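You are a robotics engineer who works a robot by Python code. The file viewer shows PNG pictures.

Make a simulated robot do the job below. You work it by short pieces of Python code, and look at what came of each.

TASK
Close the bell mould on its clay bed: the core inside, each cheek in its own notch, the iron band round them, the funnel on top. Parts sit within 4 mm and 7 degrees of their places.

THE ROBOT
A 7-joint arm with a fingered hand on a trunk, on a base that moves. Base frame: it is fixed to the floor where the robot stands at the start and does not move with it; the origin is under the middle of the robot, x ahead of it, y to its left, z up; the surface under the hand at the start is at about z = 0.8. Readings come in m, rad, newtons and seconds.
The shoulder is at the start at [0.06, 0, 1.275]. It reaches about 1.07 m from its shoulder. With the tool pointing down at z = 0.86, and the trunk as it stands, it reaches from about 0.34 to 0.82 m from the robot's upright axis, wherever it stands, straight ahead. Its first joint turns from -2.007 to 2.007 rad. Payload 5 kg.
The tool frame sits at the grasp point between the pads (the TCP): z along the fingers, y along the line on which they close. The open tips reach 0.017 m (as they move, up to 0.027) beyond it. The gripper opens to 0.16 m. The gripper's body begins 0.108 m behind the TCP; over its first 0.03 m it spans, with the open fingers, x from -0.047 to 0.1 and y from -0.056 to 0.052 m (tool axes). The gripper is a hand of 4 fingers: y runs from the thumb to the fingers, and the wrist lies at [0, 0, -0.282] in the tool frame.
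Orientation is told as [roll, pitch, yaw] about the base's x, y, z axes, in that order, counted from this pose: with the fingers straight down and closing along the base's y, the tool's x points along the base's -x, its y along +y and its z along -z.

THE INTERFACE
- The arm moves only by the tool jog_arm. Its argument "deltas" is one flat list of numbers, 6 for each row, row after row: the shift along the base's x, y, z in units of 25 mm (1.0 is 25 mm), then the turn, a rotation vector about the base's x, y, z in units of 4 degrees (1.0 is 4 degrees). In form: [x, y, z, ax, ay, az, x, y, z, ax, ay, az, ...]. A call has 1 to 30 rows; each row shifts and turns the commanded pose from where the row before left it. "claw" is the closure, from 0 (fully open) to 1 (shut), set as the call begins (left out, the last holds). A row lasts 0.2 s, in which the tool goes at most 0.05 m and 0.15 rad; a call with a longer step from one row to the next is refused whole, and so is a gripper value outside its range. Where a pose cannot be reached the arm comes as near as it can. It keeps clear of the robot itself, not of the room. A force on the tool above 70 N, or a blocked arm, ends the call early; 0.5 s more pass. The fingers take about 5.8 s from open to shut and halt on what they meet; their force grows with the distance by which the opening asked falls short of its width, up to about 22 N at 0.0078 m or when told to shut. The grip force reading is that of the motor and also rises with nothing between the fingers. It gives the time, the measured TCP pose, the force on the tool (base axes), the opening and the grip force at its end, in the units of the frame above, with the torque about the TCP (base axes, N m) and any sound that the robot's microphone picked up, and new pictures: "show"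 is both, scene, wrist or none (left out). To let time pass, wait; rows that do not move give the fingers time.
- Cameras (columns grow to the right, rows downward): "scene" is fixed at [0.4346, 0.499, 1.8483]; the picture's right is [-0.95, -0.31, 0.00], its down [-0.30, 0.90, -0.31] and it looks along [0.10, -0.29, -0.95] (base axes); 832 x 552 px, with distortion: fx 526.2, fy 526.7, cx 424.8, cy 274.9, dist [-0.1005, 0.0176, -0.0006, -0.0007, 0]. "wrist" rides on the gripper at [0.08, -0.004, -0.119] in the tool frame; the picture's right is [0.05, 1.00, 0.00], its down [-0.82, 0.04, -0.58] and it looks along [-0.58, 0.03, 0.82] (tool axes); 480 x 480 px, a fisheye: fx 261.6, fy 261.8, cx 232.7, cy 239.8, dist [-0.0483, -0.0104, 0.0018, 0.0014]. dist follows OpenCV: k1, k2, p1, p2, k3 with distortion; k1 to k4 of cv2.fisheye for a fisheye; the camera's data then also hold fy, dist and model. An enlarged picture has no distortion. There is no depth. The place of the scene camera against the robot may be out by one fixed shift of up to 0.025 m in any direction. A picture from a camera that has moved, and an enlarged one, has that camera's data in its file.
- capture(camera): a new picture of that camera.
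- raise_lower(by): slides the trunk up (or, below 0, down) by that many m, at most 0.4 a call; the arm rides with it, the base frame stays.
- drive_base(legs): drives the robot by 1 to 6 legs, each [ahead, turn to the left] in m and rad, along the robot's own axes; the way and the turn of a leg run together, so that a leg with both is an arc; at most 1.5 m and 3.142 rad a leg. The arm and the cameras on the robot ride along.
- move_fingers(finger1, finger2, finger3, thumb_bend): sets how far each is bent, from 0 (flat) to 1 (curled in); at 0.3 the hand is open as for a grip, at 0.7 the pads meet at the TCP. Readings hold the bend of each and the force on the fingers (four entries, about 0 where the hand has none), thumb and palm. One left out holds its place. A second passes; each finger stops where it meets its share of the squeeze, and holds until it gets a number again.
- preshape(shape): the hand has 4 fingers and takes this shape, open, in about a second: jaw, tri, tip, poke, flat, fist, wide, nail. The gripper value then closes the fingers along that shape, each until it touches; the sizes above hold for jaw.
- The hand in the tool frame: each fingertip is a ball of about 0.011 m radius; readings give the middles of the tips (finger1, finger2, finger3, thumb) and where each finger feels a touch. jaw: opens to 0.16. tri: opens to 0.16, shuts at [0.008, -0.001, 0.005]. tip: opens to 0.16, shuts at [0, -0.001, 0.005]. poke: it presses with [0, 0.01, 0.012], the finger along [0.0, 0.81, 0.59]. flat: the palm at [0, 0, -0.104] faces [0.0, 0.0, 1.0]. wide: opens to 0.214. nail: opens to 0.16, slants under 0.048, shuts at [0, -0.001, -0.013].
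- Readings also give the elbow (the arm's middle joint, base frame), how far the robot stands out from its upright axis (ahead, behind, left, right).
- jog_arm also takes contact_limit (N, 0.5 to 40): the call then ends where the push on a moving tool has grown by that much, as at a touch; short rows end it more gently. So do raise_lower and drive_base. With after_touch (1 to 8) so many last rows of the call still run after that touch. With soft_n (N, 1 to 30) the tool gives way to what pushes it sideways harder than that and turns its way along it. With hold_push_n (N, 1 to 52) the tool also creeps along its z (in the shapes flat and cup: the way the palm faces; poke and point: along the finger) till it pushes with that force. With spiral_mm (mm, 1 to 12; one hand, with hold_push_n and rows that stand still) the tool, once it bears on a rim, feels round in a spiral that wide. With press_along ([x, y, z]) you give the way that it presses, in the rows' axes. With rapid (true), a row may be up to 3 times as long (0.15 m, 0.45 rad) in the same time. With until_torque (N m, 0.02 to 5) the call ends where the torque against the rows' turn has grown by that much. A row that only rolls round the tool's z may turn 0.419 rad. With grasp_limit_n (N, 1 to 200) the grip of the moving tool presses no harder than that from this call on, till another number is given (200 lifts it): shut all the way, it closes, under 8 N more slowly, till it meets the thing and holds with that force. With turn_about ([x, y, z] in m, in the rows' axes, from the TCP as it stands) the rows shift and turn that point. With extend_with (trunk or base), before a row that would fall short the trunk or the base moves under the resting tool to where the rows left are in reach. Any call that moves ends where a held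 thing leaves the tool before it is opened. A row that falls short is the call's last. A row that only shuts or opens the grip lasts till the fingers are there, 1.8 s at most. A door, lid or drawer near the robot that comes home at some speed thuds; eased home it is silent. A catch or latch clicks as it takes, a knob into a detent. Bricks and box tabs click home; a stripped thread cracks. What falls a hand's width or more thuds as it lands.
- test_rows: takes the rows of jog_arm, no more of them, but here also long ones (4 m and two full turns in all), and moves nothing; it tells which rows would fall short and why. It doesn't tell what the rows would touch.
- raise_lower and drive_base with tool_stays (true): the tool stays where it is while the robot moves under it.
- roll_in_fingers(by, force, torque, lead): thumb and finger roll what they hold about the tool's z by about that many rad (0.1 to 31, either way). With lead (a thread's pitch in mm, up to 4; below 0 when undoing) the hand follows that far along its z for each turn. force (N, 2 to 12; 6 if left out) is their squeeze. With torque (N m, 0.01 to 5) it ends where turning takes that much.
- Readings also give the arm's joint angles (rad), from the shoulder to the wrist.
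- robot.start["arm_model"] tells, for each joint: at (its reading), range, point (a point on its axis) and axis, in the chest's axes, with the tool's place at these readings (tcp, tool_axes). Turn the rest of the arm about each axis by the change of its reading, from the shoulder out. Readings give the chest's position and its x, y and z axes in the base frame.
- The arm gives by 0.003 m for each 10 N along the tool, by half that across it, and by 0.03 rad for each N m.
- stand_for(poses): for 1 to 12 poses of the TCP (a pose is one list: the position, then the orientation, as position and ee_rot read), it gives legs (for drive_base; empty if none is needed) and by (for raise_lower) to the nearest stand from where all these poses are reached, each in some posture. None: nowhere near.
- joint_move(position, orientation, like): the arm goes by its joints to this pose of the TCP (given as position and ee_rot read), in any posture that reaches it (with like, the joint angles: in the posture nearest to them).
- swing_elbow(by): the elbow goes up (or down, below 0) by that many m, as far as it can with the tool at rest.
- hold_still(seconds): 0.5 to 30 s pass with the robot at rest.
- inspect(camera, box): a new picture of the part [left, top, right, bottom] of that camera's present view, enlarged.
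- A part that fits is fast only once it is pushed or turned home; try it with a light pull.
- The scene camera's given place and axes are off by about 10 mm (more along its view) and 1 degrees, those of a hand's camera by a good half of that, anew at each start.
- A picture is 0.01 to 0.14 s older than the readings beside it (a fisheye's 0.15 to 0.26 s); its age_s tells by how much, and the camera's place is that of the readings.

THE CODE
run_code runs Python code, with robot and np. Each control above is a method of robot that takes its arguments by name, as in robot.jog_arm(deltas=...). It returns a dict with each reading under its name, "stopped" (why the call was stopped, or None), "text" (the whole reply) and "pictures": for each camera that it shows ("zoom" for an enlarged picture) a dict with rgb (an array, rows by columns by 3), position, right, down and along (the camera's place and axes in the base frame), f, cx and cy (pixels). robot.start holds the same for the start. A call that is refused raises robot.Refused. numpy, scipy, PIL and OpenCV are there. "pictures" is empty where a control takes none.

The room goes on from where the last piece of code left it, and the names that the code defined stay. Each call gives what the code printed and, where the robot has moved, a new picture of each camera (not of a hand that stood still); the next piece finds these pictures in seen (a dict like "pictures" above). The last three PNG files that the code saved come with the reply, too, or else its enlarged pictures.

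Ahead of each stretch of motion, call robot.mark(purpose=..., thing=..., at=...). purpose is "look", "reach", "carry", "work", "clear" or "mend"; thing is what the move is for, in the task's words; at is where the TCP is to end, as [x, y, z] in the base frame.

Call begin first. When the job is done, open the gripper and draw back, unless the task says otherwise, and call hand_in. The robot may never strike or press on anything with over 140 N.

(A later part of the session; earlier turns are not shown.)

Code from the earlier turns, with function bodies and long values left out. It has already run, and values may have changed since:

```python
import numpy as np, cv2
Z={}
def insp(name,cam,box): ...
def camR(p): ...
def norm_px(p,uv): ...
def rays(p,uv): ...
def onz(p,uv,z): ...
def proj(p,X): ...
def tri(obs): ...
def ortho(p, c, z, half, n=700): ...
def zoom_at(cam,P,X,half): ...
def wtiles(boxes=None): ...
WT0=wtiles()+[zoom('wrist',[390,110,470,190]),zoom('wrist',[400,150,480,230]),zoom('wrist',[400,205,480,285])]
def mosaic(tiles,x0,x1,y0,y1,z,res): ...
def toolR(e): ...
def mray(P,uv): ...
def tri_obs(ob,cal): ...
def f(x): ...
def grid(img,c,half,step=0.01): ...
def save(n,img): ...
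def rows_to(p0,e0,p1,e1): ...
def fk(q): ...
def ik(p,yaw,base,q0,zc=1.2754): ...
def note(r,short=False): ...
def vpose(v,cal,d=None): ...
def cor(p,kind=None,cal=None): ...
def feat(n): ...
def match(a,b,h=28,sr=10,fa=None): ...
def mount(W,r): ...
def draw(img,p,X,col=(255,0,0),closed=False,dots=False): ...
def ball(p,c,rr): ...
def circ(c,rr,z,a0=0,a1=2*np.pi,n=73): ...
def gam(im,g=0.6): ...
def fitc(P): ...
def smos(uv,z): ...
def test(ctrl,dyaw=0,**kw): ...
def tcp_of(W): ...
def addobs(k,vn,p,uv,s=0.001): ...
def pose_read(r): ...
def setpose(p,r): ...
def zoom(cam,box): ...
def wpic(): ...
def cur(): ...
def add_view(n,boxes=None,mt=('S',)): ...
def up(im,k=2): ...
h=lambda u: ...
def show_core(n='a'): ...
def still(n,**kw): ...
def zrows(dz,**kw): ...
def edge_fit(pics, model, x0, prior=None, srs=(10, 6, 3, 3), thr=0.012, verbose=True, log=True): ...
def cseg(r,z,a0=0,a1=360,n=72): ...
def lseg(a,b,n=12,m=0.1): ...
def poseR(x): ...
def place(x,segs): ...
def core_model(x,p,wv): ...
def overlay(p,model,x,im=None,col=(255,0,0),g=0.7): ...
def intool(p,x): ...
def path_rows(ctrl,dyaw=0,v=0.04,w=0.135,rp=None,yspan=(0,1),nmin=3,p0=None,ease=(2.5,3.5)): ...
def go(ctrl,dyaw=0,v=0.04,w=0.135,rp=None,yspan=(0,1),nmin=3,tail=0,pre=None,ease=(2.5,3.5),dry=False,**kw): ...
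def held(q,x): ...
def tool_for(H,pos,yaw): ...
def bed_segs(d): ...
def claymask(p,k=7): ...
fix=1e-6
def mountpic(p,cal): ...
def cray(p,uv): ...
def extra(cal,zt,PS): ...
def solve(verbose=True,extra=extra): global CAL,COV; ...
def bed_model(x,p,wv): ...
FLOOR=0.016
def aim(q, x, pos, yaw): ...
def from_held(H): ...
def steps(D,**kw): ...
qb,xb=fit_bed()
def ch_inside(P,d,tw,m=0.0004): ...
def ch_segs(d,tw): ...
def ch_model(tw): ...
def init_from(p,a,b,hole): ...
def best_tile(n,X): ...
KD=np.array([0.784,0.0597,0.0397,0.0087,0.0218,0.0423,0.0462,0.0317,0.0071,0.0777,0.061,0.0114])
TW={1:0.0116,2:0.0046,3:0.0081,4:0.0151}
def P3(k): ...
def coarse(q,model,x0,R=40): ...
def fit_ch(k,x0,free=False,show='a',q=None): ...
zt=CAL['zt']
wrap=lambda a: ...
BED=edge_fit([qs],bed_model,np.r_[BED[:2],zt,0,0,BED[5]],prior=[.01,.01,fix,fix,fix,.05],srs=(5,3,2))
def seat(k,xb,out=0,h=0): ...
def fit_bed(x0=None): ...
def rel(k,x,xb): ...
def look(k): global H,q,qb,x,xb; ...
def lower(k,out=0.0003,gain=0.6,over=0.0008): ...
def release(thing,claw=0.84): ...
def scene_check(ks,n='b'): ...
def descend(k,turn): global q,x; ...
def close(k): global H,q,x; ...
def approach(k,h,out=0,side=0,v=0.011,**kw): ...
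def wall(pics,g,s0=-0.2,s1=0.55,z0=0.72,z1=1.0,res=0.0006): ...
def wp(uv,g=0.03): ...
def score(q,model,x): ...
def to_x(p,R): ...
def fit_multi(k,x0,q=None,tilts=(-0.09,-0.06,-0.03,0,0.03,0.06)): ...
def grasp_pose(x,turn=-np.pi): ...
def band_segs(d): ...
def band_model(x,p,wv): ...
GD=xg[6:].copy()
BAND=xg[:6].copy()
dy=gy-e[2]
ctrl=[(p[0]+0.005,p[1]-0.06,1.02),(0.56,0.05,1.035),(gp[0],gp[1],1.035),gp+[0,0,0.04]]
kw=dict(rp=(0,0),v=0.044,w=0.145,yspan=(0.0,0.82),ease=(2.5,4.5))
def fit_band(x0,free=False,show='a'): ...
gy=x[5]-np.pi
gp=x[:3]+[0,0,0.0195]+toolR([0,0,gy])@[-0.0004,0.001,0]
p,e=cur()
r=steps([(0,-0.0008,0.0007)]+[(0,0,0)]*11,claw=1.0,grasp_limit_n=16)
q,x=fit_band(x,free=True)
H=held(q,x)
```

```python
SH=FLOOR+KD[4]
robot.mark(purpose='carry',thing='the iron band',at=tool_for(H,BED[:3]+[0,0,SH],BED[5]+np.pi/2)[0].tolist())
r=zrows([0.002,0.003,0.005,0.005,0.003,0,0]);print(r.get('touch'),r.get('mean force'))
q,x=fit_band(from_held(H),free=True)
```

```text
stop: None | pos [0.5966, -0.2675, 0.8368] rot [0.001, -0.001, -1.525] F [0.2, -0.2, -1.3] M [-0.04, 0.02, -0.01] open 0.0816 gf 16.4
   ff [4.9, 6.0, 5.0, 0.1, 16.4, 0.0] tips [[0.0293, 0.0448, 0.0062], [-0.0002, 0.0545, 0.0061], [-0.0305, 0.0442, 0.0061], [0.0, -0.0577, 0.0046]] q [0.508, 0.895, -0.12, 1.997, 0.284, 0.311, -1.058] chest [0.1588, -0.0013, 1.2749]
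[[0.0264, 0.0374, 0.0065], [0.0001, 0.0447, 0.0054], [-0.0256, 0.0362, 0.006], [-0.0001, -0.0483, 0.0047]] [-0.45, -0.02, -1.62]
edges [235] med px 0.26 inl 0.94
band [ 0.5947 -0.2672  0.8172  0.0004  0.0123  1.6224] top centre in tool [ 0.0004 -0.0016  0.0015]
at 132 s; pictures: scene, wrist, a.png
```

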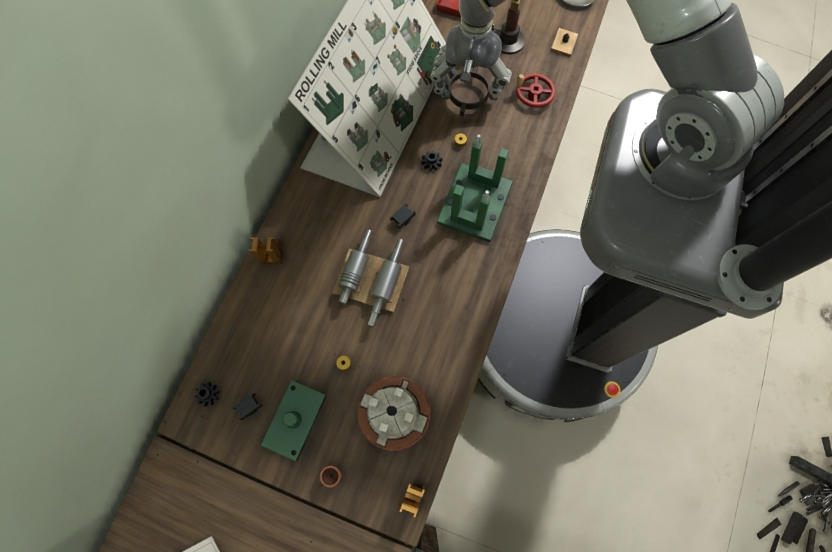

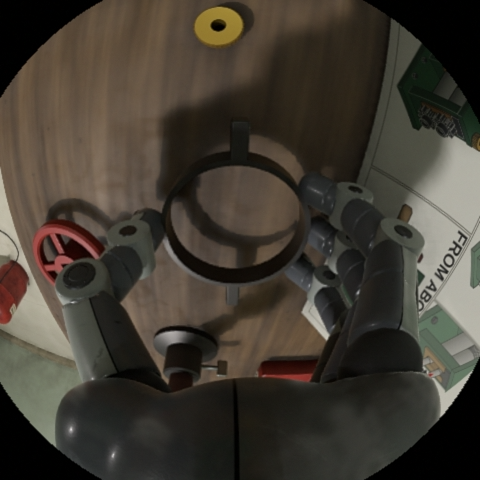

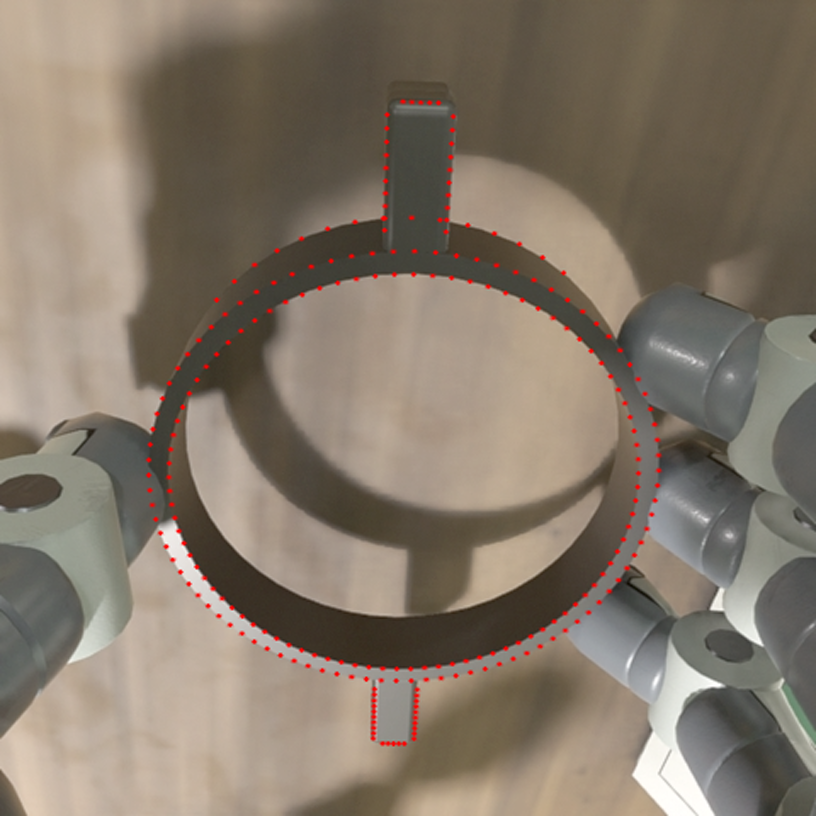

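```python
qs=Z['sc'];b=edge_fit([claymask(qs)],bed_model,BED,prior=[.01,.01,fix,fix,fix,.05],srs=(3,2));BED=b
REL={}
for k in(1,2,3,4):
    s,a=seat(k,b);xx=edge_fit([qs],ch_model(TW[k]),np.r_[s,0,0,a],prior=[.005,.005,fix,fix,fix,.1],srs=(5,3,2),verbose=False)
    REL[k]=np.r_[poseR(b).T@(xx[:3]-b[:3]),0,0,xx[5]-b[5]]
MC,MR=fitc(np.vstack([place(REL[k],[cseg(KD[5],KD[4],-44,44,9)])[0] for k in REL]));print('mould centre',MC,MR)
def centre(xb,h): return xb[:3]+poseR(xb)@[MC[0],MC[1],h]
H=held(q,x);tp,te=tool_for(H,centre(BED,FLOOR+0.078+0.01),BED[5]+np.pi/2);p,e=cur();dy=wrap(te[2]-e[2])
ctrl=[(p[0],p[1],1.03),(0.59,0.08,1.025),(tp[0],tp[1],1.01),tp]
kw=dict(rp=te[:2],v=0.042,yspan=(0.2,0.8),ease=(4.5,5))
rows,Pk=path_rows(ctrl,dy,**kw);print(len(rows),Pk.round(3).tolist())
m_=(Pk[:,1]>-0.14)&(Pk[:,1]<0.11);assert Pk[m_,2].min()>0.998
r=go(ctrl,dy,tail=3,**kw);print(r.get('touch'))
def look_band():
    global q,x,qb,xb,H
    qb,xb=fit_bed();q,x=fit_band(from_held(H),free=True,show=None);H=held(q,x)
    im=overlay(qb,bed_model,xb)
    for k in REL:
        P_,_=place(REL[k],[cseg(KD[2],KD[1],-43,43,15),cseg(KD[3],KD[1],-43,43,5)]);draw(im,qb,P_@poseR(xb).T+xb[:3],(0,0,255))
    save('a',np.hstack([up(im,1.6),up(overlay(q,band_model,x),1.6)]))
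    print('band off mm',((x[:3]-centre(xb,SH))*1000).round(2),'tilt',np.degrees(x[3:5]).round(2))
look_band()
```

```text
edges [201] med px 0.08 inl 0.98
mould centre [0.0002 0.0004] 0.042790705168349055
26 [[0.597, -0.268, 0.837], [0.597, -0.267, 0.846], [0.597, -0.267, 0.864], [0.597, -0.264, 0.89], [0.596, -0.255, 0.925], [0.596, -0.239, 0.961], [0.596, -0.213, 0.992], [0.595, -0.179, 1.013], [0.594, -0.14, 1.024], [0.593, -0.1, 1.028], [0.592, -0.06, 1.027], [0.591, -0.02, 1.026], [0.588, 0.02, 1.025], [0.584, 0.06, 1.024], [0.58, 0.1, 1.023], [0.575, 0.14, 1.022], [0.57, 0.179, 1.021], [0.563, 0.219, 1.019], [0.556, 0.259, 1.018], [0.549, 0.298, 1.016], [0.542, 0.337, 1.011], [0.534, 0.376, 1.002], [0.528, 0.412, 0.987], [0.523, 0.437, 0.967], [0.521, 0.449, 0.946], [0.52, 0.452, 0.931], [0.52, 0.453, 0.923]]
stop: None | pos [0.5188, 0.4557, 0.9226] rot [0.011, 0.001, -1.625] F [0.0, -0.4, -1.7] M [0.0, -0.01, -0.02] open 0.0815 gf 16.2
   ff [5.0, 5.9, 5.1, 0.1, 16.4, 0.0] tips [[0.0293, 0.0448, 0.0062], [-0.0002, 0.0545, 0.0061], [-0.0305, 0.0442, 0.0061], [0.0, -0.0577, 0.0046]] q [-1.154, 0.805, -0.199, 1.796, 0.089, 0.646, 0.684] chest [0.1588, 0.0016, 1.2756]
[[0.0267, 0.0375, 0.0057], [0.0004, 0.0444, 0.0059], [-0.0259, 0.0368, 0.0055], [0.0007, -0.0488, 0.0041]]
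edges [104] med px 0.1 inl 0.98
bed here [ 0.5172  0.4534  0.799   0.      0.     -0.0485]
edges [228] med px 0.2 inl 0.89
band [0.5172 0.4562 0.903  0.0016 0.0013 1.5249] top centre in tool [ 0.0004 -0.0016  0.0015]
band off mm [-0.28  2.41 66.13] tilt [0.09 0.07]
at 138 s; pictures: scene, wrist, a.png
```

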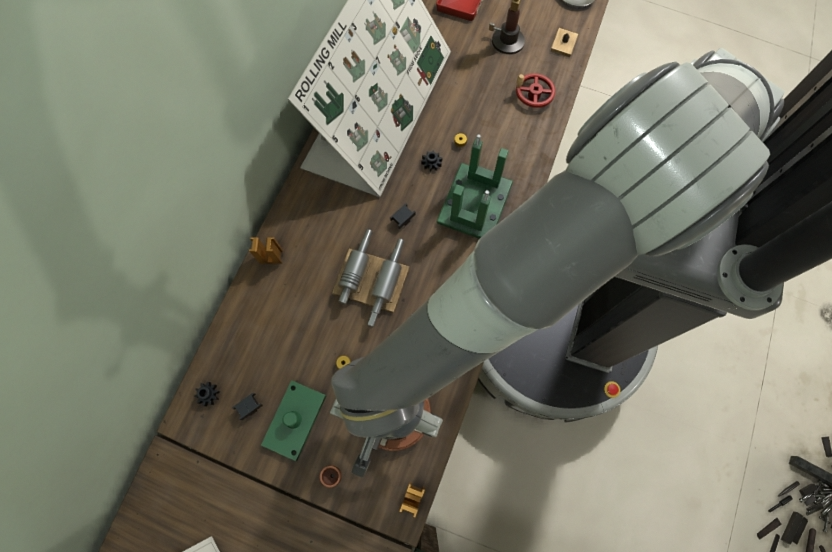

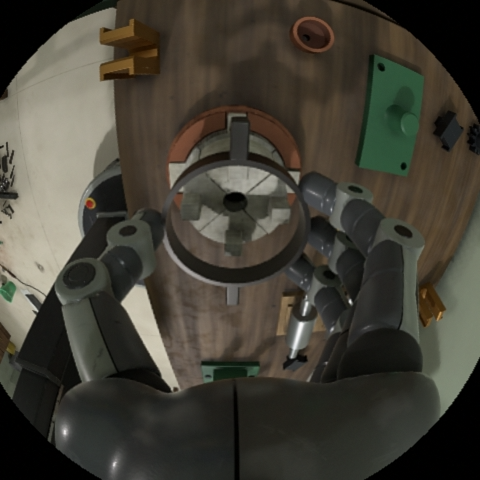

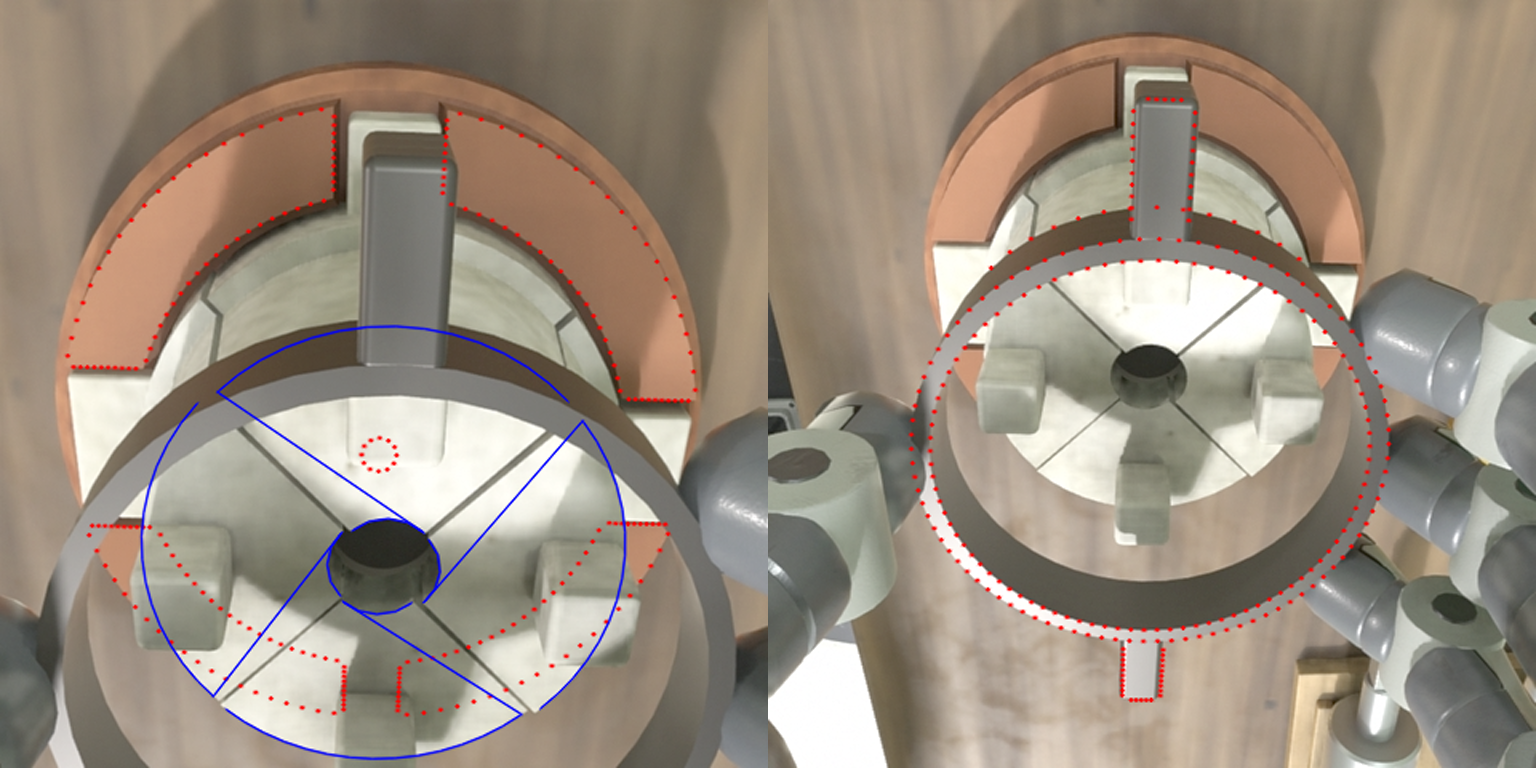

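```python
Z['fun10']=zoom('wrist',[285,7,341,63])
r=steps([(0.0002,-0.0015,-0.004),(0,-0.0005,-0.005)]+[(0,0,-0.005)]*6+[(0,0,-0.003),(0,0,0),(0,0,0)],contact_limit=5);print(r.get('mean force'))
look_band()
```

```text
stop: None | pos [0.5204, 0.4518, 0.8788] rot [0.011, 0.001, -1.625] F [0.7, 0.4, -2.1] M [-0.01, -0.02, -0.08] open 0.0815 gf 16.0
   ff [5.0, 5.9, 5.0, 0.0, 16.5, 0.1] tips [[0.0293, 0.0448, 0.0062], [-0.0002, 0.0545, 0.0061], [-0.0305, 0.0442, 0.0061], [0.0, -0.0577, 0.0046]] q [-1.124, 0.892, -0.173, 1.78, 0.126, 0.56, 0.686] chest [0.1587, 0.0016, 1.2756]
[0.02, 0.28, -2.37]
edges [72] med px 0.1 inl 0.95
bed here [ 0.5169  0.4542  0.799   0.     -0.     -0.0484]
edges [208] med px 0.23 inl 0.85
band [0.5187 0.4523 0.8591 0.0048 0.0017 1.526 ] top centre in tool [ 0.0004 -0.0017  0.0016]
band off mm [ 1.58 -2.26 22.27] tilt [0.27 0.09]
at 140 s; pictures: scene, wrist, a.png
```

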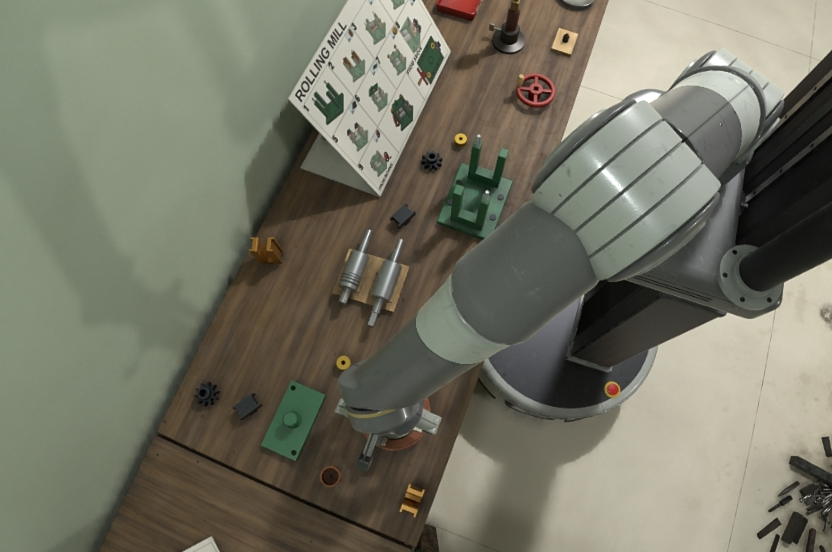

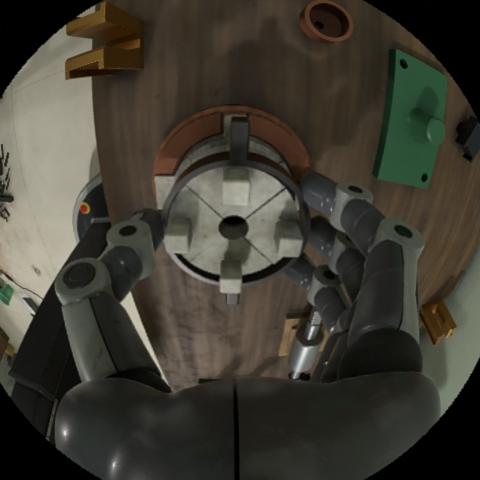

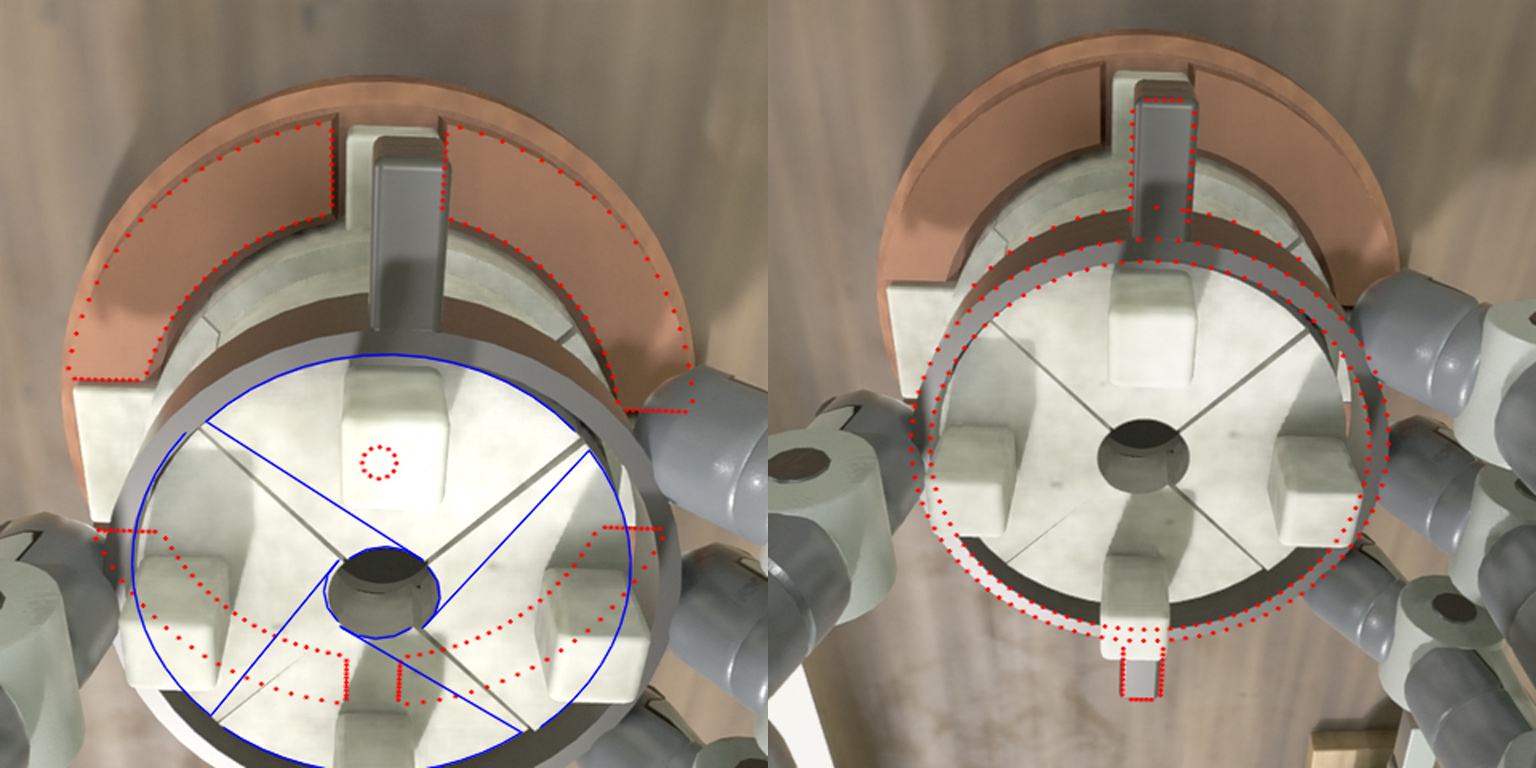

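```python
r=steps([(-0.0013,0.0018,-0.002),(0,0,-0.004),(0,0,-0.004),(0,0,0),(0,0,0)],contact_limit=6);print(r.get('mean force'))
look_band()
```

```text
stop: None | pos [0.5187, 0.4546, 0.8691] rot [0.011, 0.001, -1.626] F [0.8, 0.1, -1.3] M [-0.03, 0.0, 0.01] open 0.0815 gf 15.9
   ff [5.1, 5.9, 5.0, 0.1, 16.4, 0.1] tips [[0.0293, 0.0448, 0.0062], [-0.0002, 0.0545, 0.0061], [-0.0305, 0.0442, 0.0061], [0.0, -0.0577, 0.0046]] q [-1.126, 0.915, -0.169, 1.765, 0.133, 0.55, 0.693] chest [0.1587, 0.0015, 1.2756]
[0.35, -0.16, -1.8]
edges [75] med px 0.1 inl 0.96
bed here [ 0.5163  0.4542  0.7996  0.     -0.     -0.0492]
edges [154] med px 0.29 inl 0.82
band [ 0.5169  0.4548  0.8499 -0.0123  0.0082  1.5253] top centre in tool [ 0.0004 -0.0017  0.001 ]
band off mm [ 0.36  0.3  12.49] tilt [-0.7   0.47]
at 141 s; pictures: scene, wrist, a.png
```

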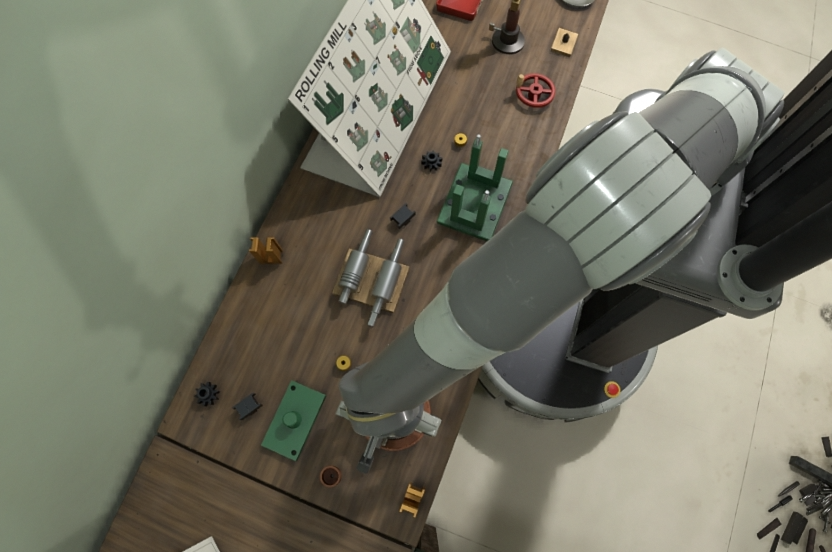

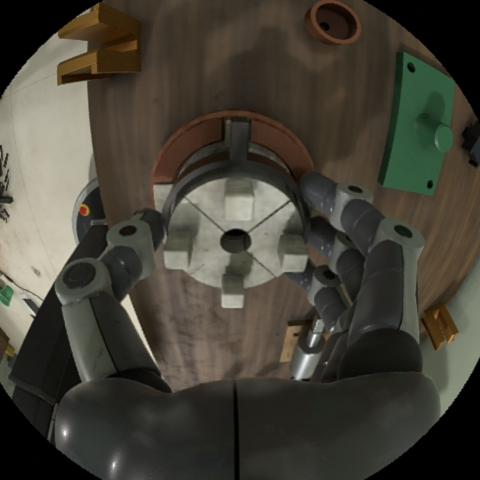

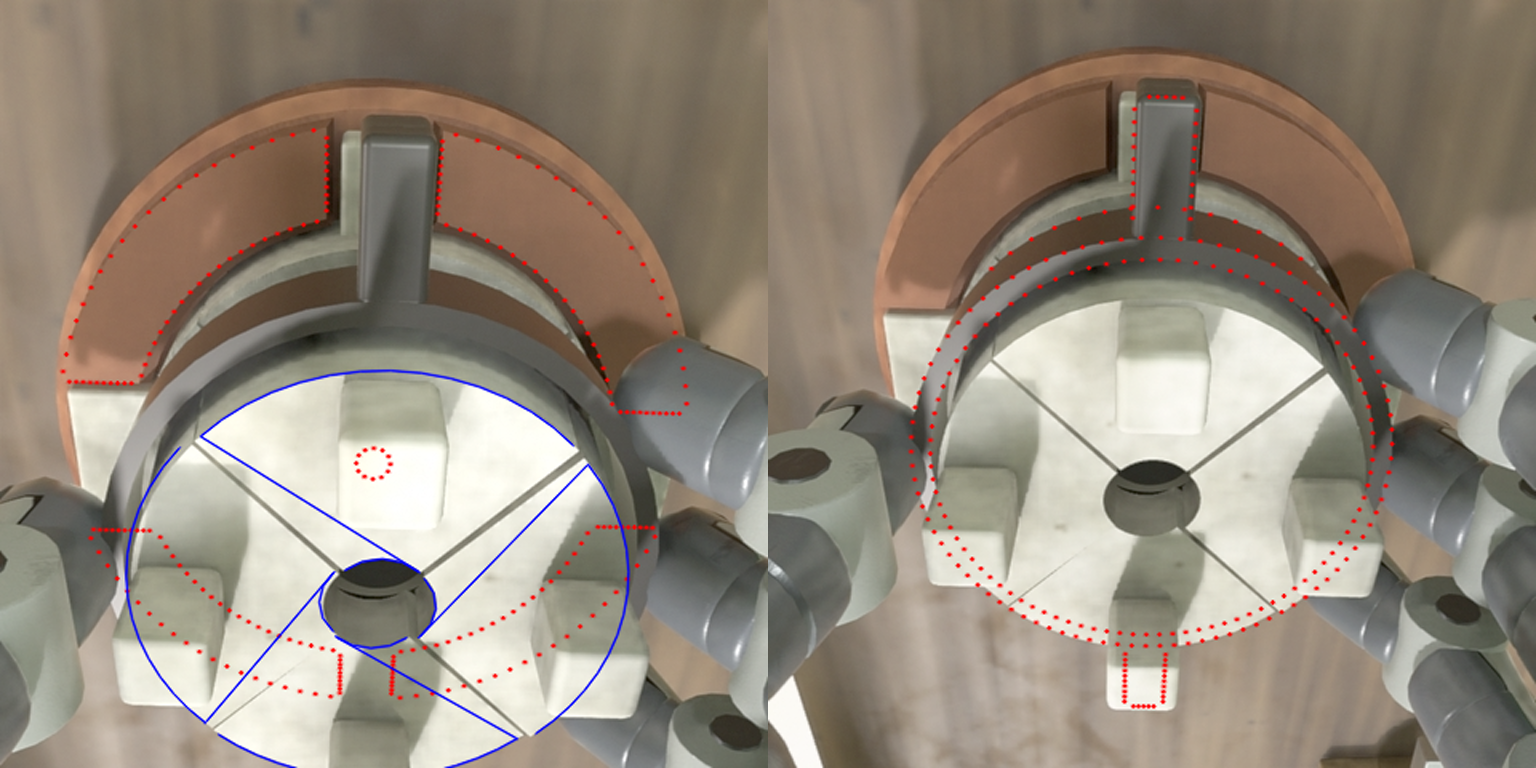

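```python
r=steps([(-0.0002,0,-0.004),(0,0,-0.003),(0,0,-0.003),(0,0,-0.002),(0,0,-0.0012),(0,0,-0.0008),(0,0,0),(0,0,0)],contact_limit=10);print(r.get('mean force'),r.get('touch'))
look_band()
```

```text
stop: None | pos [0.5204, 0.4538, 0.8561] rot [0.011, 0.001, -1.625] F [-0.7, 0.0, -1.3] M [0.0, 0.03, 0.02] open 0.0815 gf 16.3
   ff [4.9, 5.9, 5.2, 0.0, 16.5, 0.0] tips [[0.0293, 0.0448, 0.0062], [-0.0002, 0.0545, 0.0061], [-0.0305, 0.0442, 0.0061], [0.0, -0.0577, 0.0046]] q [-1.121, 0.942, -0.162, 1.754, 0.14, 0.531, 0.695] chest [0.1587, 0.0015, 1.2756]
[-0.09, -0.26, -0.95] [[0.0259, 0.0378, 0.0066], [-0.0003, 0.045, 0.0053], [-0.0261, 0.037, 0.006], [-0.0002, -0.0479, 0.0038]]
edges [83] med px 0.08 inl 0.97
bed here [ 0.5177  0.4537  0.799   0.     -0.     -0.0484]
edges [141] med px 0.3 inl 0.82
band [ 0.5185  0.4541  0.8375 -0.0163  0.0105  1.5236] top centre in tool [ 0.0005 -0.0017  0.0005]
band off mm [0.59 0.05 0.71] tilt [-0.93  0.6 ]
at 143 s; pictures: scene, wrist, a.png
```

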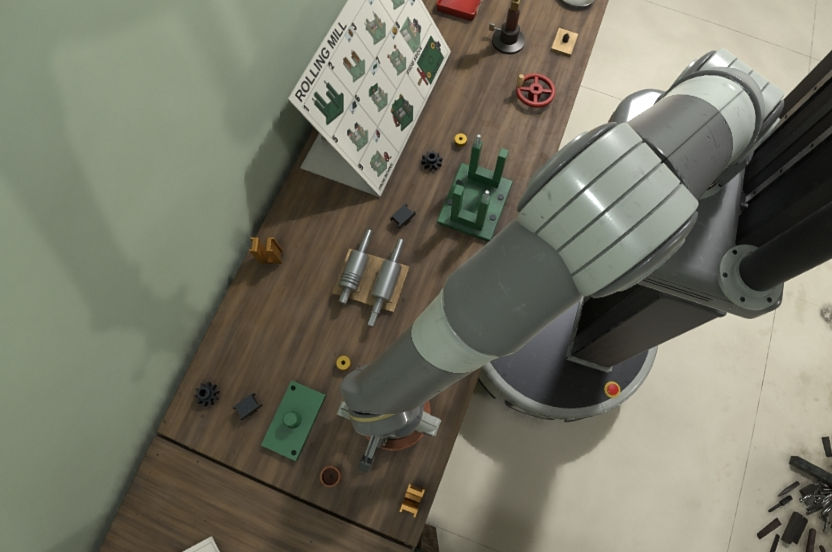

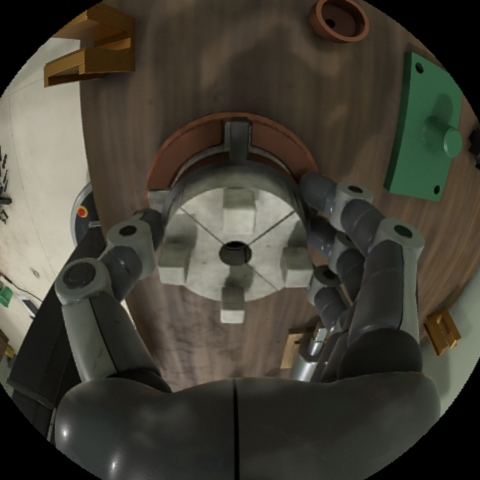

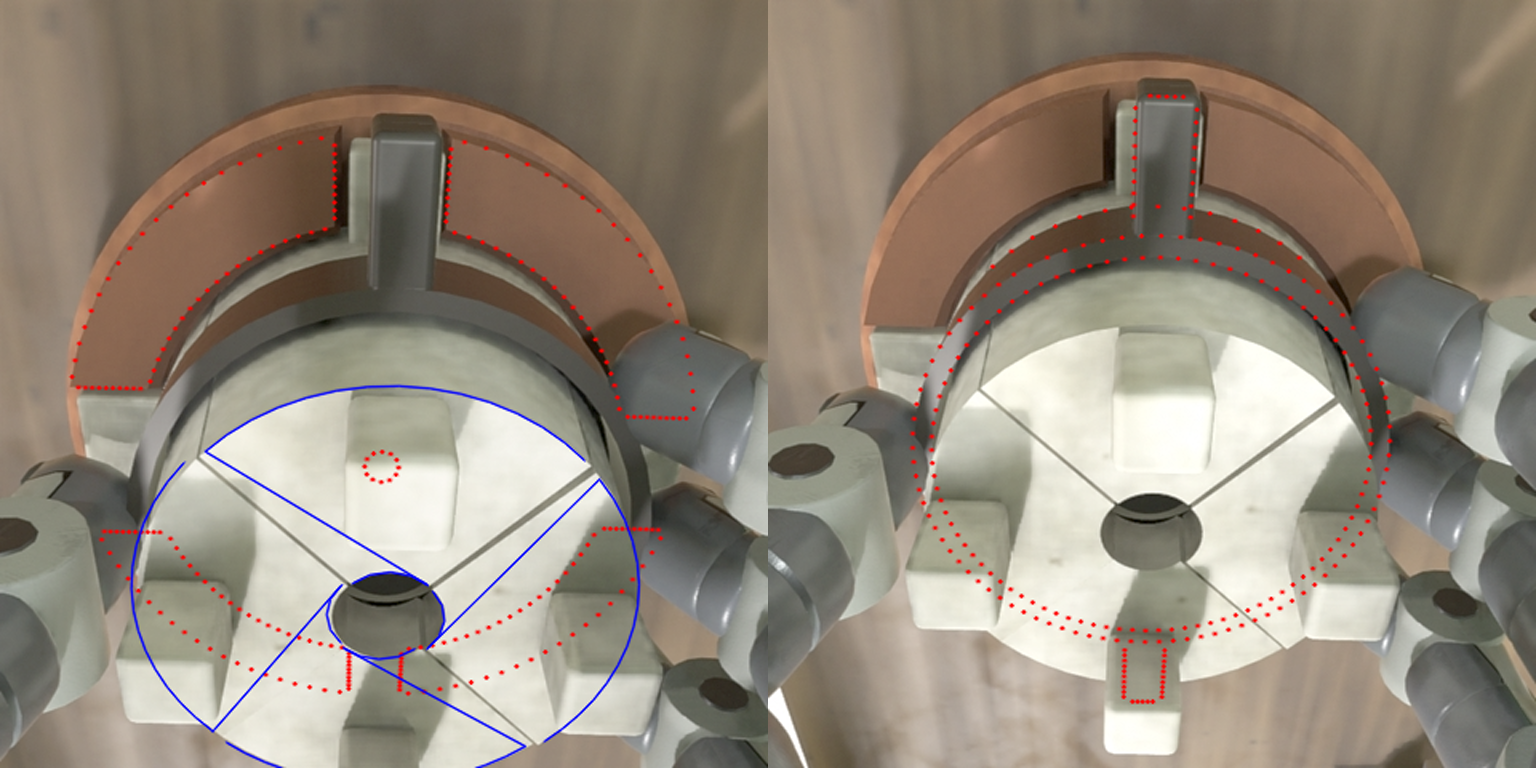

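```python
robot.mark(purpose='work',thing='the iron band',at=(cur()[0]-[0,0,0.001]).tolist())
r=steps([(0,0,-0.0007)]*4+[(0,0,0)]*2,contact_limit=7);print(r.get('mean force'),r.get('touch'))
look_band()
print([ (k,Z[k]['position']) for k in('fun6','fun7','fun8','fun9','fun10')])
save('b',np.vstack([np.hstack([gam(Z[k]['rgb'],.8) for k in('fun6','fun7','fun8')]),np.hstack([gam(Z[k]['rgb'],.8) for k in('fun9','fun10')]+[cv2.resize(WT0[-2]['rgb'][260:380,360:480],(480,480),interpolation=cv2.INTER_CUBIC)])]))
```

```text
stop: stopped in row 6: the force on the tool changed by as much as was asked; the commanded pose now lies on the row's line, as far along as the tool got | pos [0.5191, 0.4557, 0.856] rot [0.011, 0.001, -1.625] F [0.2, 0.1, 1.1] M [-0.05, 0.0, -0.01] open 0.0815 gf 16.3
   ff [5.2, 6.0, 5.3, 0.0, 16.6, 0.0] tips [[0.0293, 0.0448, 0.0062], [-0.0002, 0.0545, 0.0061], [-0.0305, 0.0442, 0.0061], [0.0, -0.0577, 0.0046]] q [-1.122, 0.944, -0.162, 1.752, 0.14, 0.532, 0.696] chest [0.1587, 0.0014, 1.2755]
[0.53, -1.67, 6.32] [[0.0263, 0.0381, 0.0055], [0.0001, 0.0452, 0.0059], [-0.0269, 0.0368, 0.0056], [-0.0001, -0.0486, 0.0042]]
edges [77] med px 0.09 inl 0.96
bed here [ 0.5166  0.4547  0.7991  0.     -0.     -0.0479]
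edges [139] med px 0.18 inl 0.86
band [ 0.5174  0.456   0.8368 -0.0087  0.0026  1.5171] top centre in tool [ 0.0003 -0.0017  0.0011]
band off mm [ 0.57  0.86 -0.08] tilt [-0.5   0.15]
[('fun6', array([0.6686, 0.3906, 1.0825])), ('fun7', array([0.5672, 0.528 , 1.058 ])), ('fun8', array([0.515 , 0.3296, 1.0534])), ('fun9', array([0.5156, 0.3422, 1.0639])), ('fun10', array([0.5178, 0.5353, 1.0416]))]
at 145 s; pictures: scene, wrist, a.png, b.png
```

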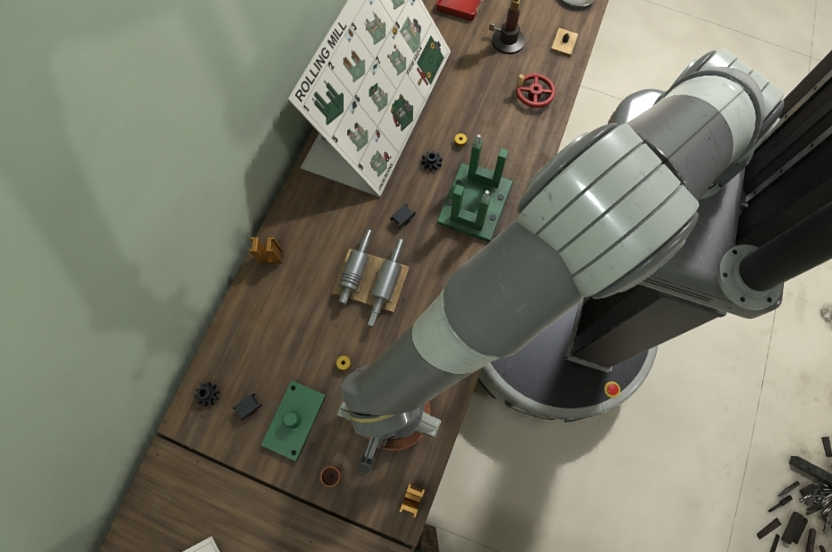

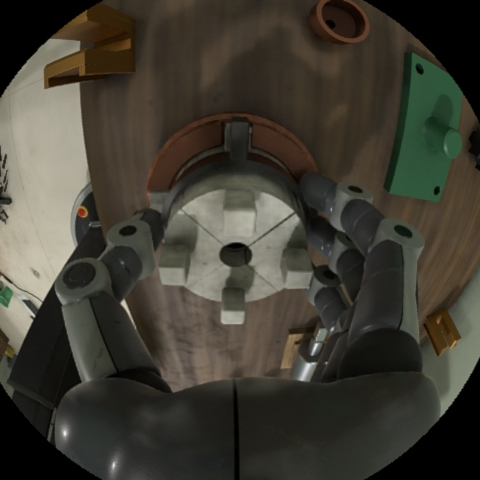

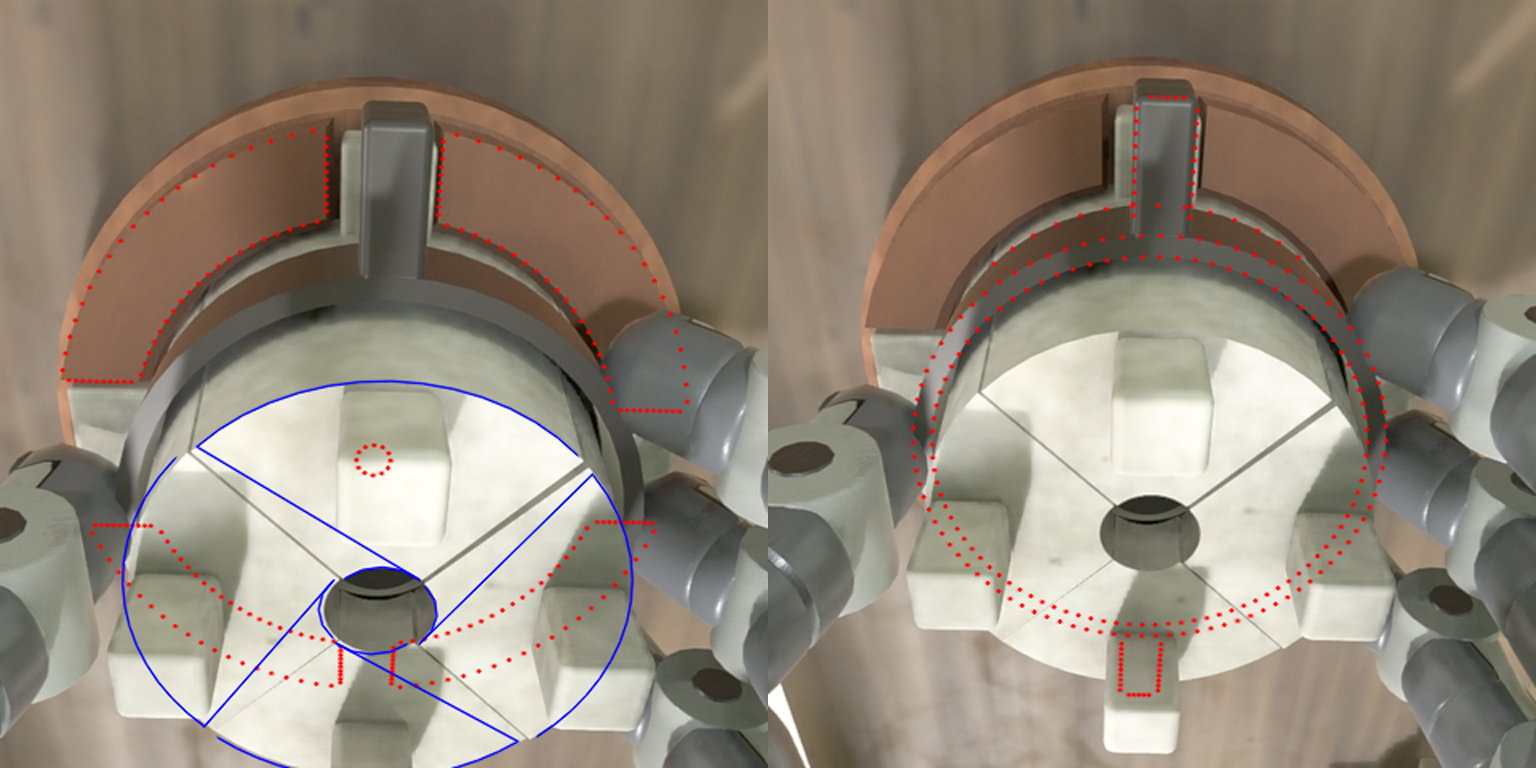

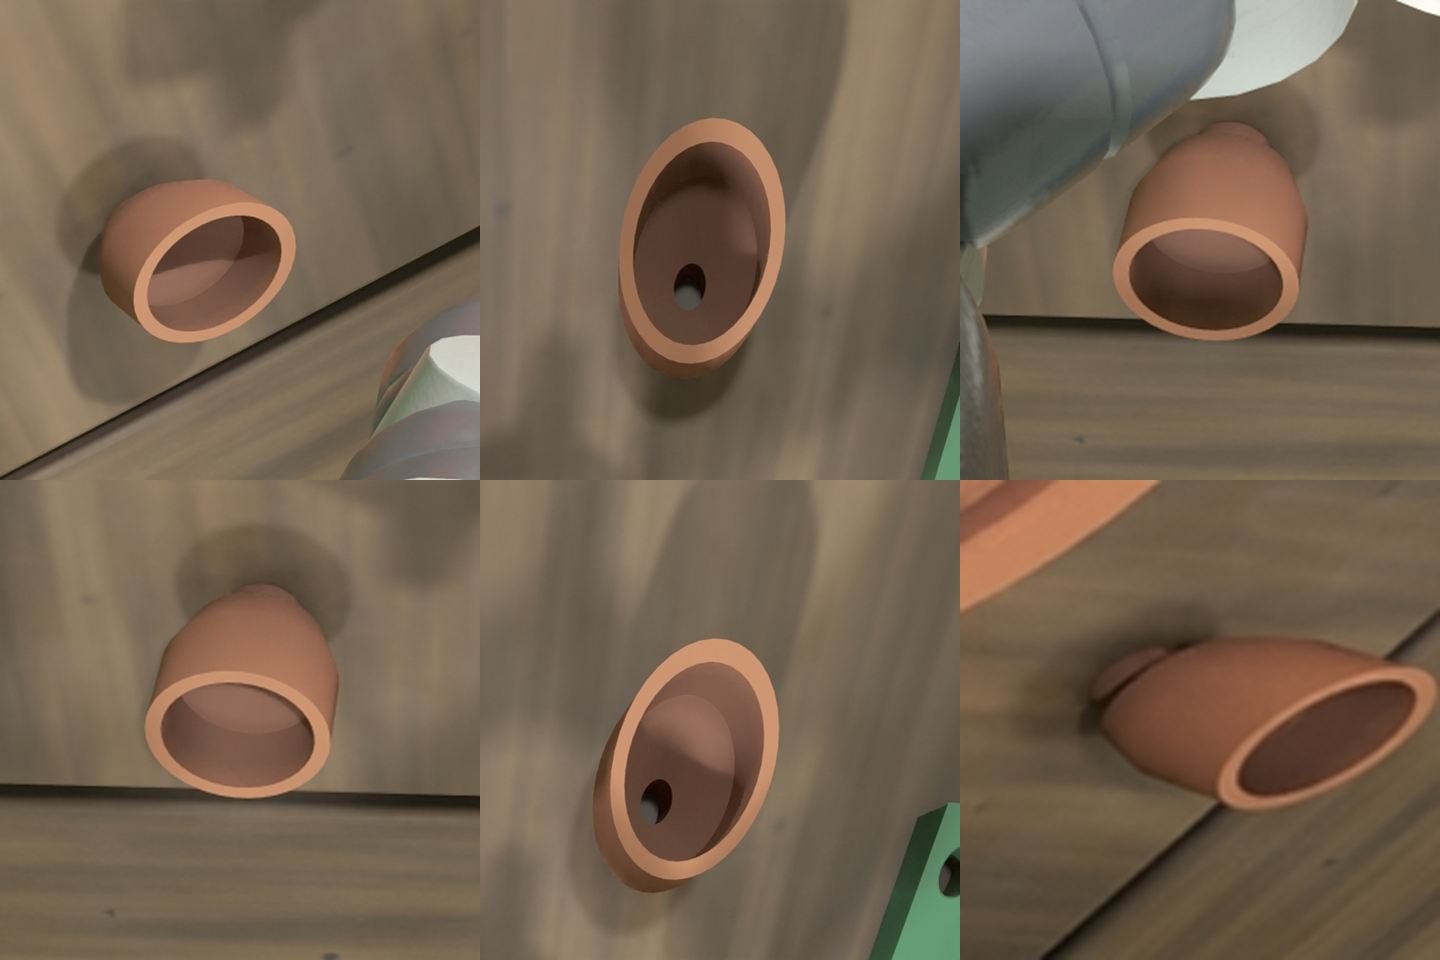

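```python
FD=np.array([0.0185,0.0155,0.036])
def fun_model(x,p,wv):
    d=x[6:] if len(x)>6 else FD
    P,D=place(x,[cseg(d[0],d[2]),cseg(d[1],d[2])]);return P,D,np.ones(len(P),bool)
c=P3('funtop');qs=cor(Z['funnel'])
pf=[qs,best_tile('W4',c),cor(WT0[-2])]
xf=edge_fit(pf,fun_model,np.r_[c[:2],zt,0,0,0,FD],prior=[.01,.01,fix,fix,fix,fix,.002,.002,.003],srs=(5,3,2));print(xf)
FD=xf[6:].copy();FUN=xf[:6].copy()
ims=[]
for k in('fun8','fun9'):
    qq=cor(Z[k]);xx=edge_fit([qq],fun_model,coarse(qq,fun_model,FUN),prior=[.01,.01,fix,fix,fix,fix],srs=(5,3,2));print(xx)
    im=up(gam(qq['rgb'],.8),3);q3=dict(qq);q3.update(f=qq['f']*3,cx=qq['cx']*3+1,cy=qq['cy']*3+1)
    for rr,z in((FD[0],0.021),(0.0078,0.0),(0.0105,0.008)): draw(im,q3,circ(xx,rr,zt+z,n=25),dots=True,col=(0,0,255))
    ims.append(im[250:1100,380:1120])
save('a',np.hstack(ims))
```

```text
edges [144, 144, 122] med px 0.11 inl 0.99
[ 0.5859  0.5949  0.7989 -0.     -0.     -0.      0.018   0.0148  0.0362]
edges [143] med px 0.23 inl 0.99
[ 0.5862  0.5966  0.7989  0.     -0.      0.    ]
edges [144] med px 0.09 inl 1.0
[ 0.5856  0.5959  0.7989  0.      0.     -0.    ]
at 145 s; pictures: a.png
```

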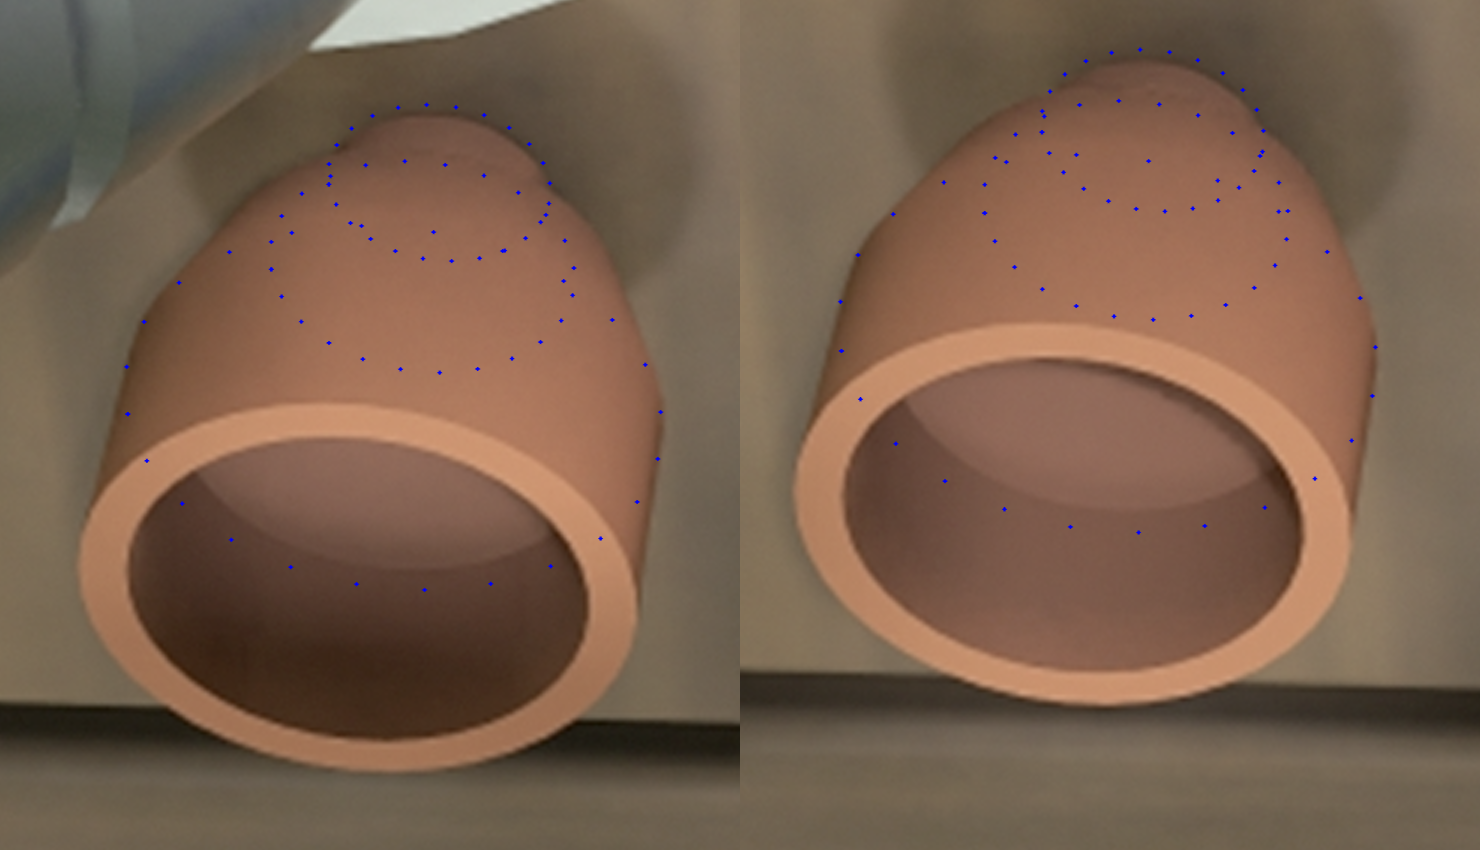

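```python
p,e=cur()
robot.mark(purpose='clear',thing='the iron band',at=p.tolist())
r=note(robot.preshape(shape='tip'));assert r['opening']>0.13
gy=BED[5]-np.pi/4
def fun_grasp(x): return x[:3]+[0,0,FD[2]-0.0015]+toolR([0,0,gy])@[0,0.0009,0]
gp=fun_grasp(FUN);p,e=cur()
robot.mark(purpose='reach',thing='the funnel',at=gp.tolist())
ctrl=[(p[0],p[1],0.955),(gp[0],gp[1],0.95),gp+[0,0,0.03]]
kw=dict(rp=(0,0),v=0.022,yspan=(0.15,0.8),ease=(1,4))
rows,Pk=path_rows(ctrl,wrap(gy-e[2]),p0=p+[0,0,0.052],**kw);print(Pk.round(3).tolist())
r=go(ctrl,wrap(gy-e[2]),pre=[0.01,0.02,0.022],tail=4,claw=0.69,**kw)
def fit_fun(x0,free=False,show='a'):
    W=cor(wpic());c=proj(W,x0[:3]+[0,0,0.028])[0];h=55
    q=cor(zoom('wrist',[c[0]-h,c[1]-h,c[0]+h,c[1]+h]))
    x=coarse(q,fun_model,x0)
    x=edge_fit([q],fun_model,x,prior=[.005,.005,.003,fix,fix,fix] if not free else [.005,.005,.004,.15,.15,fix],srs=(6,4,2,2))
    print('funnel',x,'top centre in tool',q['Rt'].T@(x[:3]+poseR(x)@[0,0,FD[2]]-q['tcp']))
    if show: save(show,up(overlay(q,fun_model,x),1.7))
    return q,x
q,x=fit_fun(FUN)
```

```text
stop: None | pos [0.5192, 0.4559, 0.8559] rot [0.013, 0.003, -1.624] F [0.3, -0.1, 0.8] M [0.0, -0.03, -0.01] open 0.1601 gf 0.1
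   ff [0.0, 0.0, 0.1, 0.0, 0.0, 0.0] tips [[0.0302, 0.1218, -0.0107], [-0.0002, 0.0896, 0.0071], [-0.0304, 0.1199, -0.0112], [0.0004, -0.0885, 0.0061]] q [-1.122, 0.944, -0.162, 1.751, 0.14, 0.532, 0.696] chest [0.1585, 0.0014, 1.2756]
[[0.519, 0.456, 0.908], [0.521, 0.46, 0.928], [0.527, 0.473, 0.942], [0.536, 0.49, 0.949], [0.544, 0.508, 0.952], [0.553, 0.527, 0.952], [0.562, 0.545, 0.95], [0.57, 0.562, 0.943], [0.578, 0.577, 0.931], [0.582, 0.587, 0.914], [0.585, 0.593, 0.894], [0.586, 0.595, 0.879], [0.587, 0.595, 0.869], [0.587, 0.595, 0.864]]
stop: None | pos [0.5868, 0.596, 0.8617] rot [0.0, -0.004, -0.838] F [0.2, -0.3, 0.3] M [0.0, -0.02, 0.02] open 0.0493 gf 0.0
   ff [0.0, 0.0, 0.1, 0.0, 0.0, 0.0] tips [[0.0301, 0.1222, -0.0133], [0.0001, 0.0355, 0.0062], [-0.0298, 0.1254, -0.0151], [0.0004, -0.0371, 0.0041]] q [-1.031, 1.222, -0.026, 1.063, -0.239, 1.002, 0.003] chest [0.1587, 0.0015, 1.2756]
edges [141] med px 0.1 inl 1.0
funnel [ 0.5842  0.5964  0.798  -0.      0.     -0.    ] top centre in tool [ 0.0021 -0.0017  0.0275]
at 150 s; pictures: scene, wrist, a.png
```

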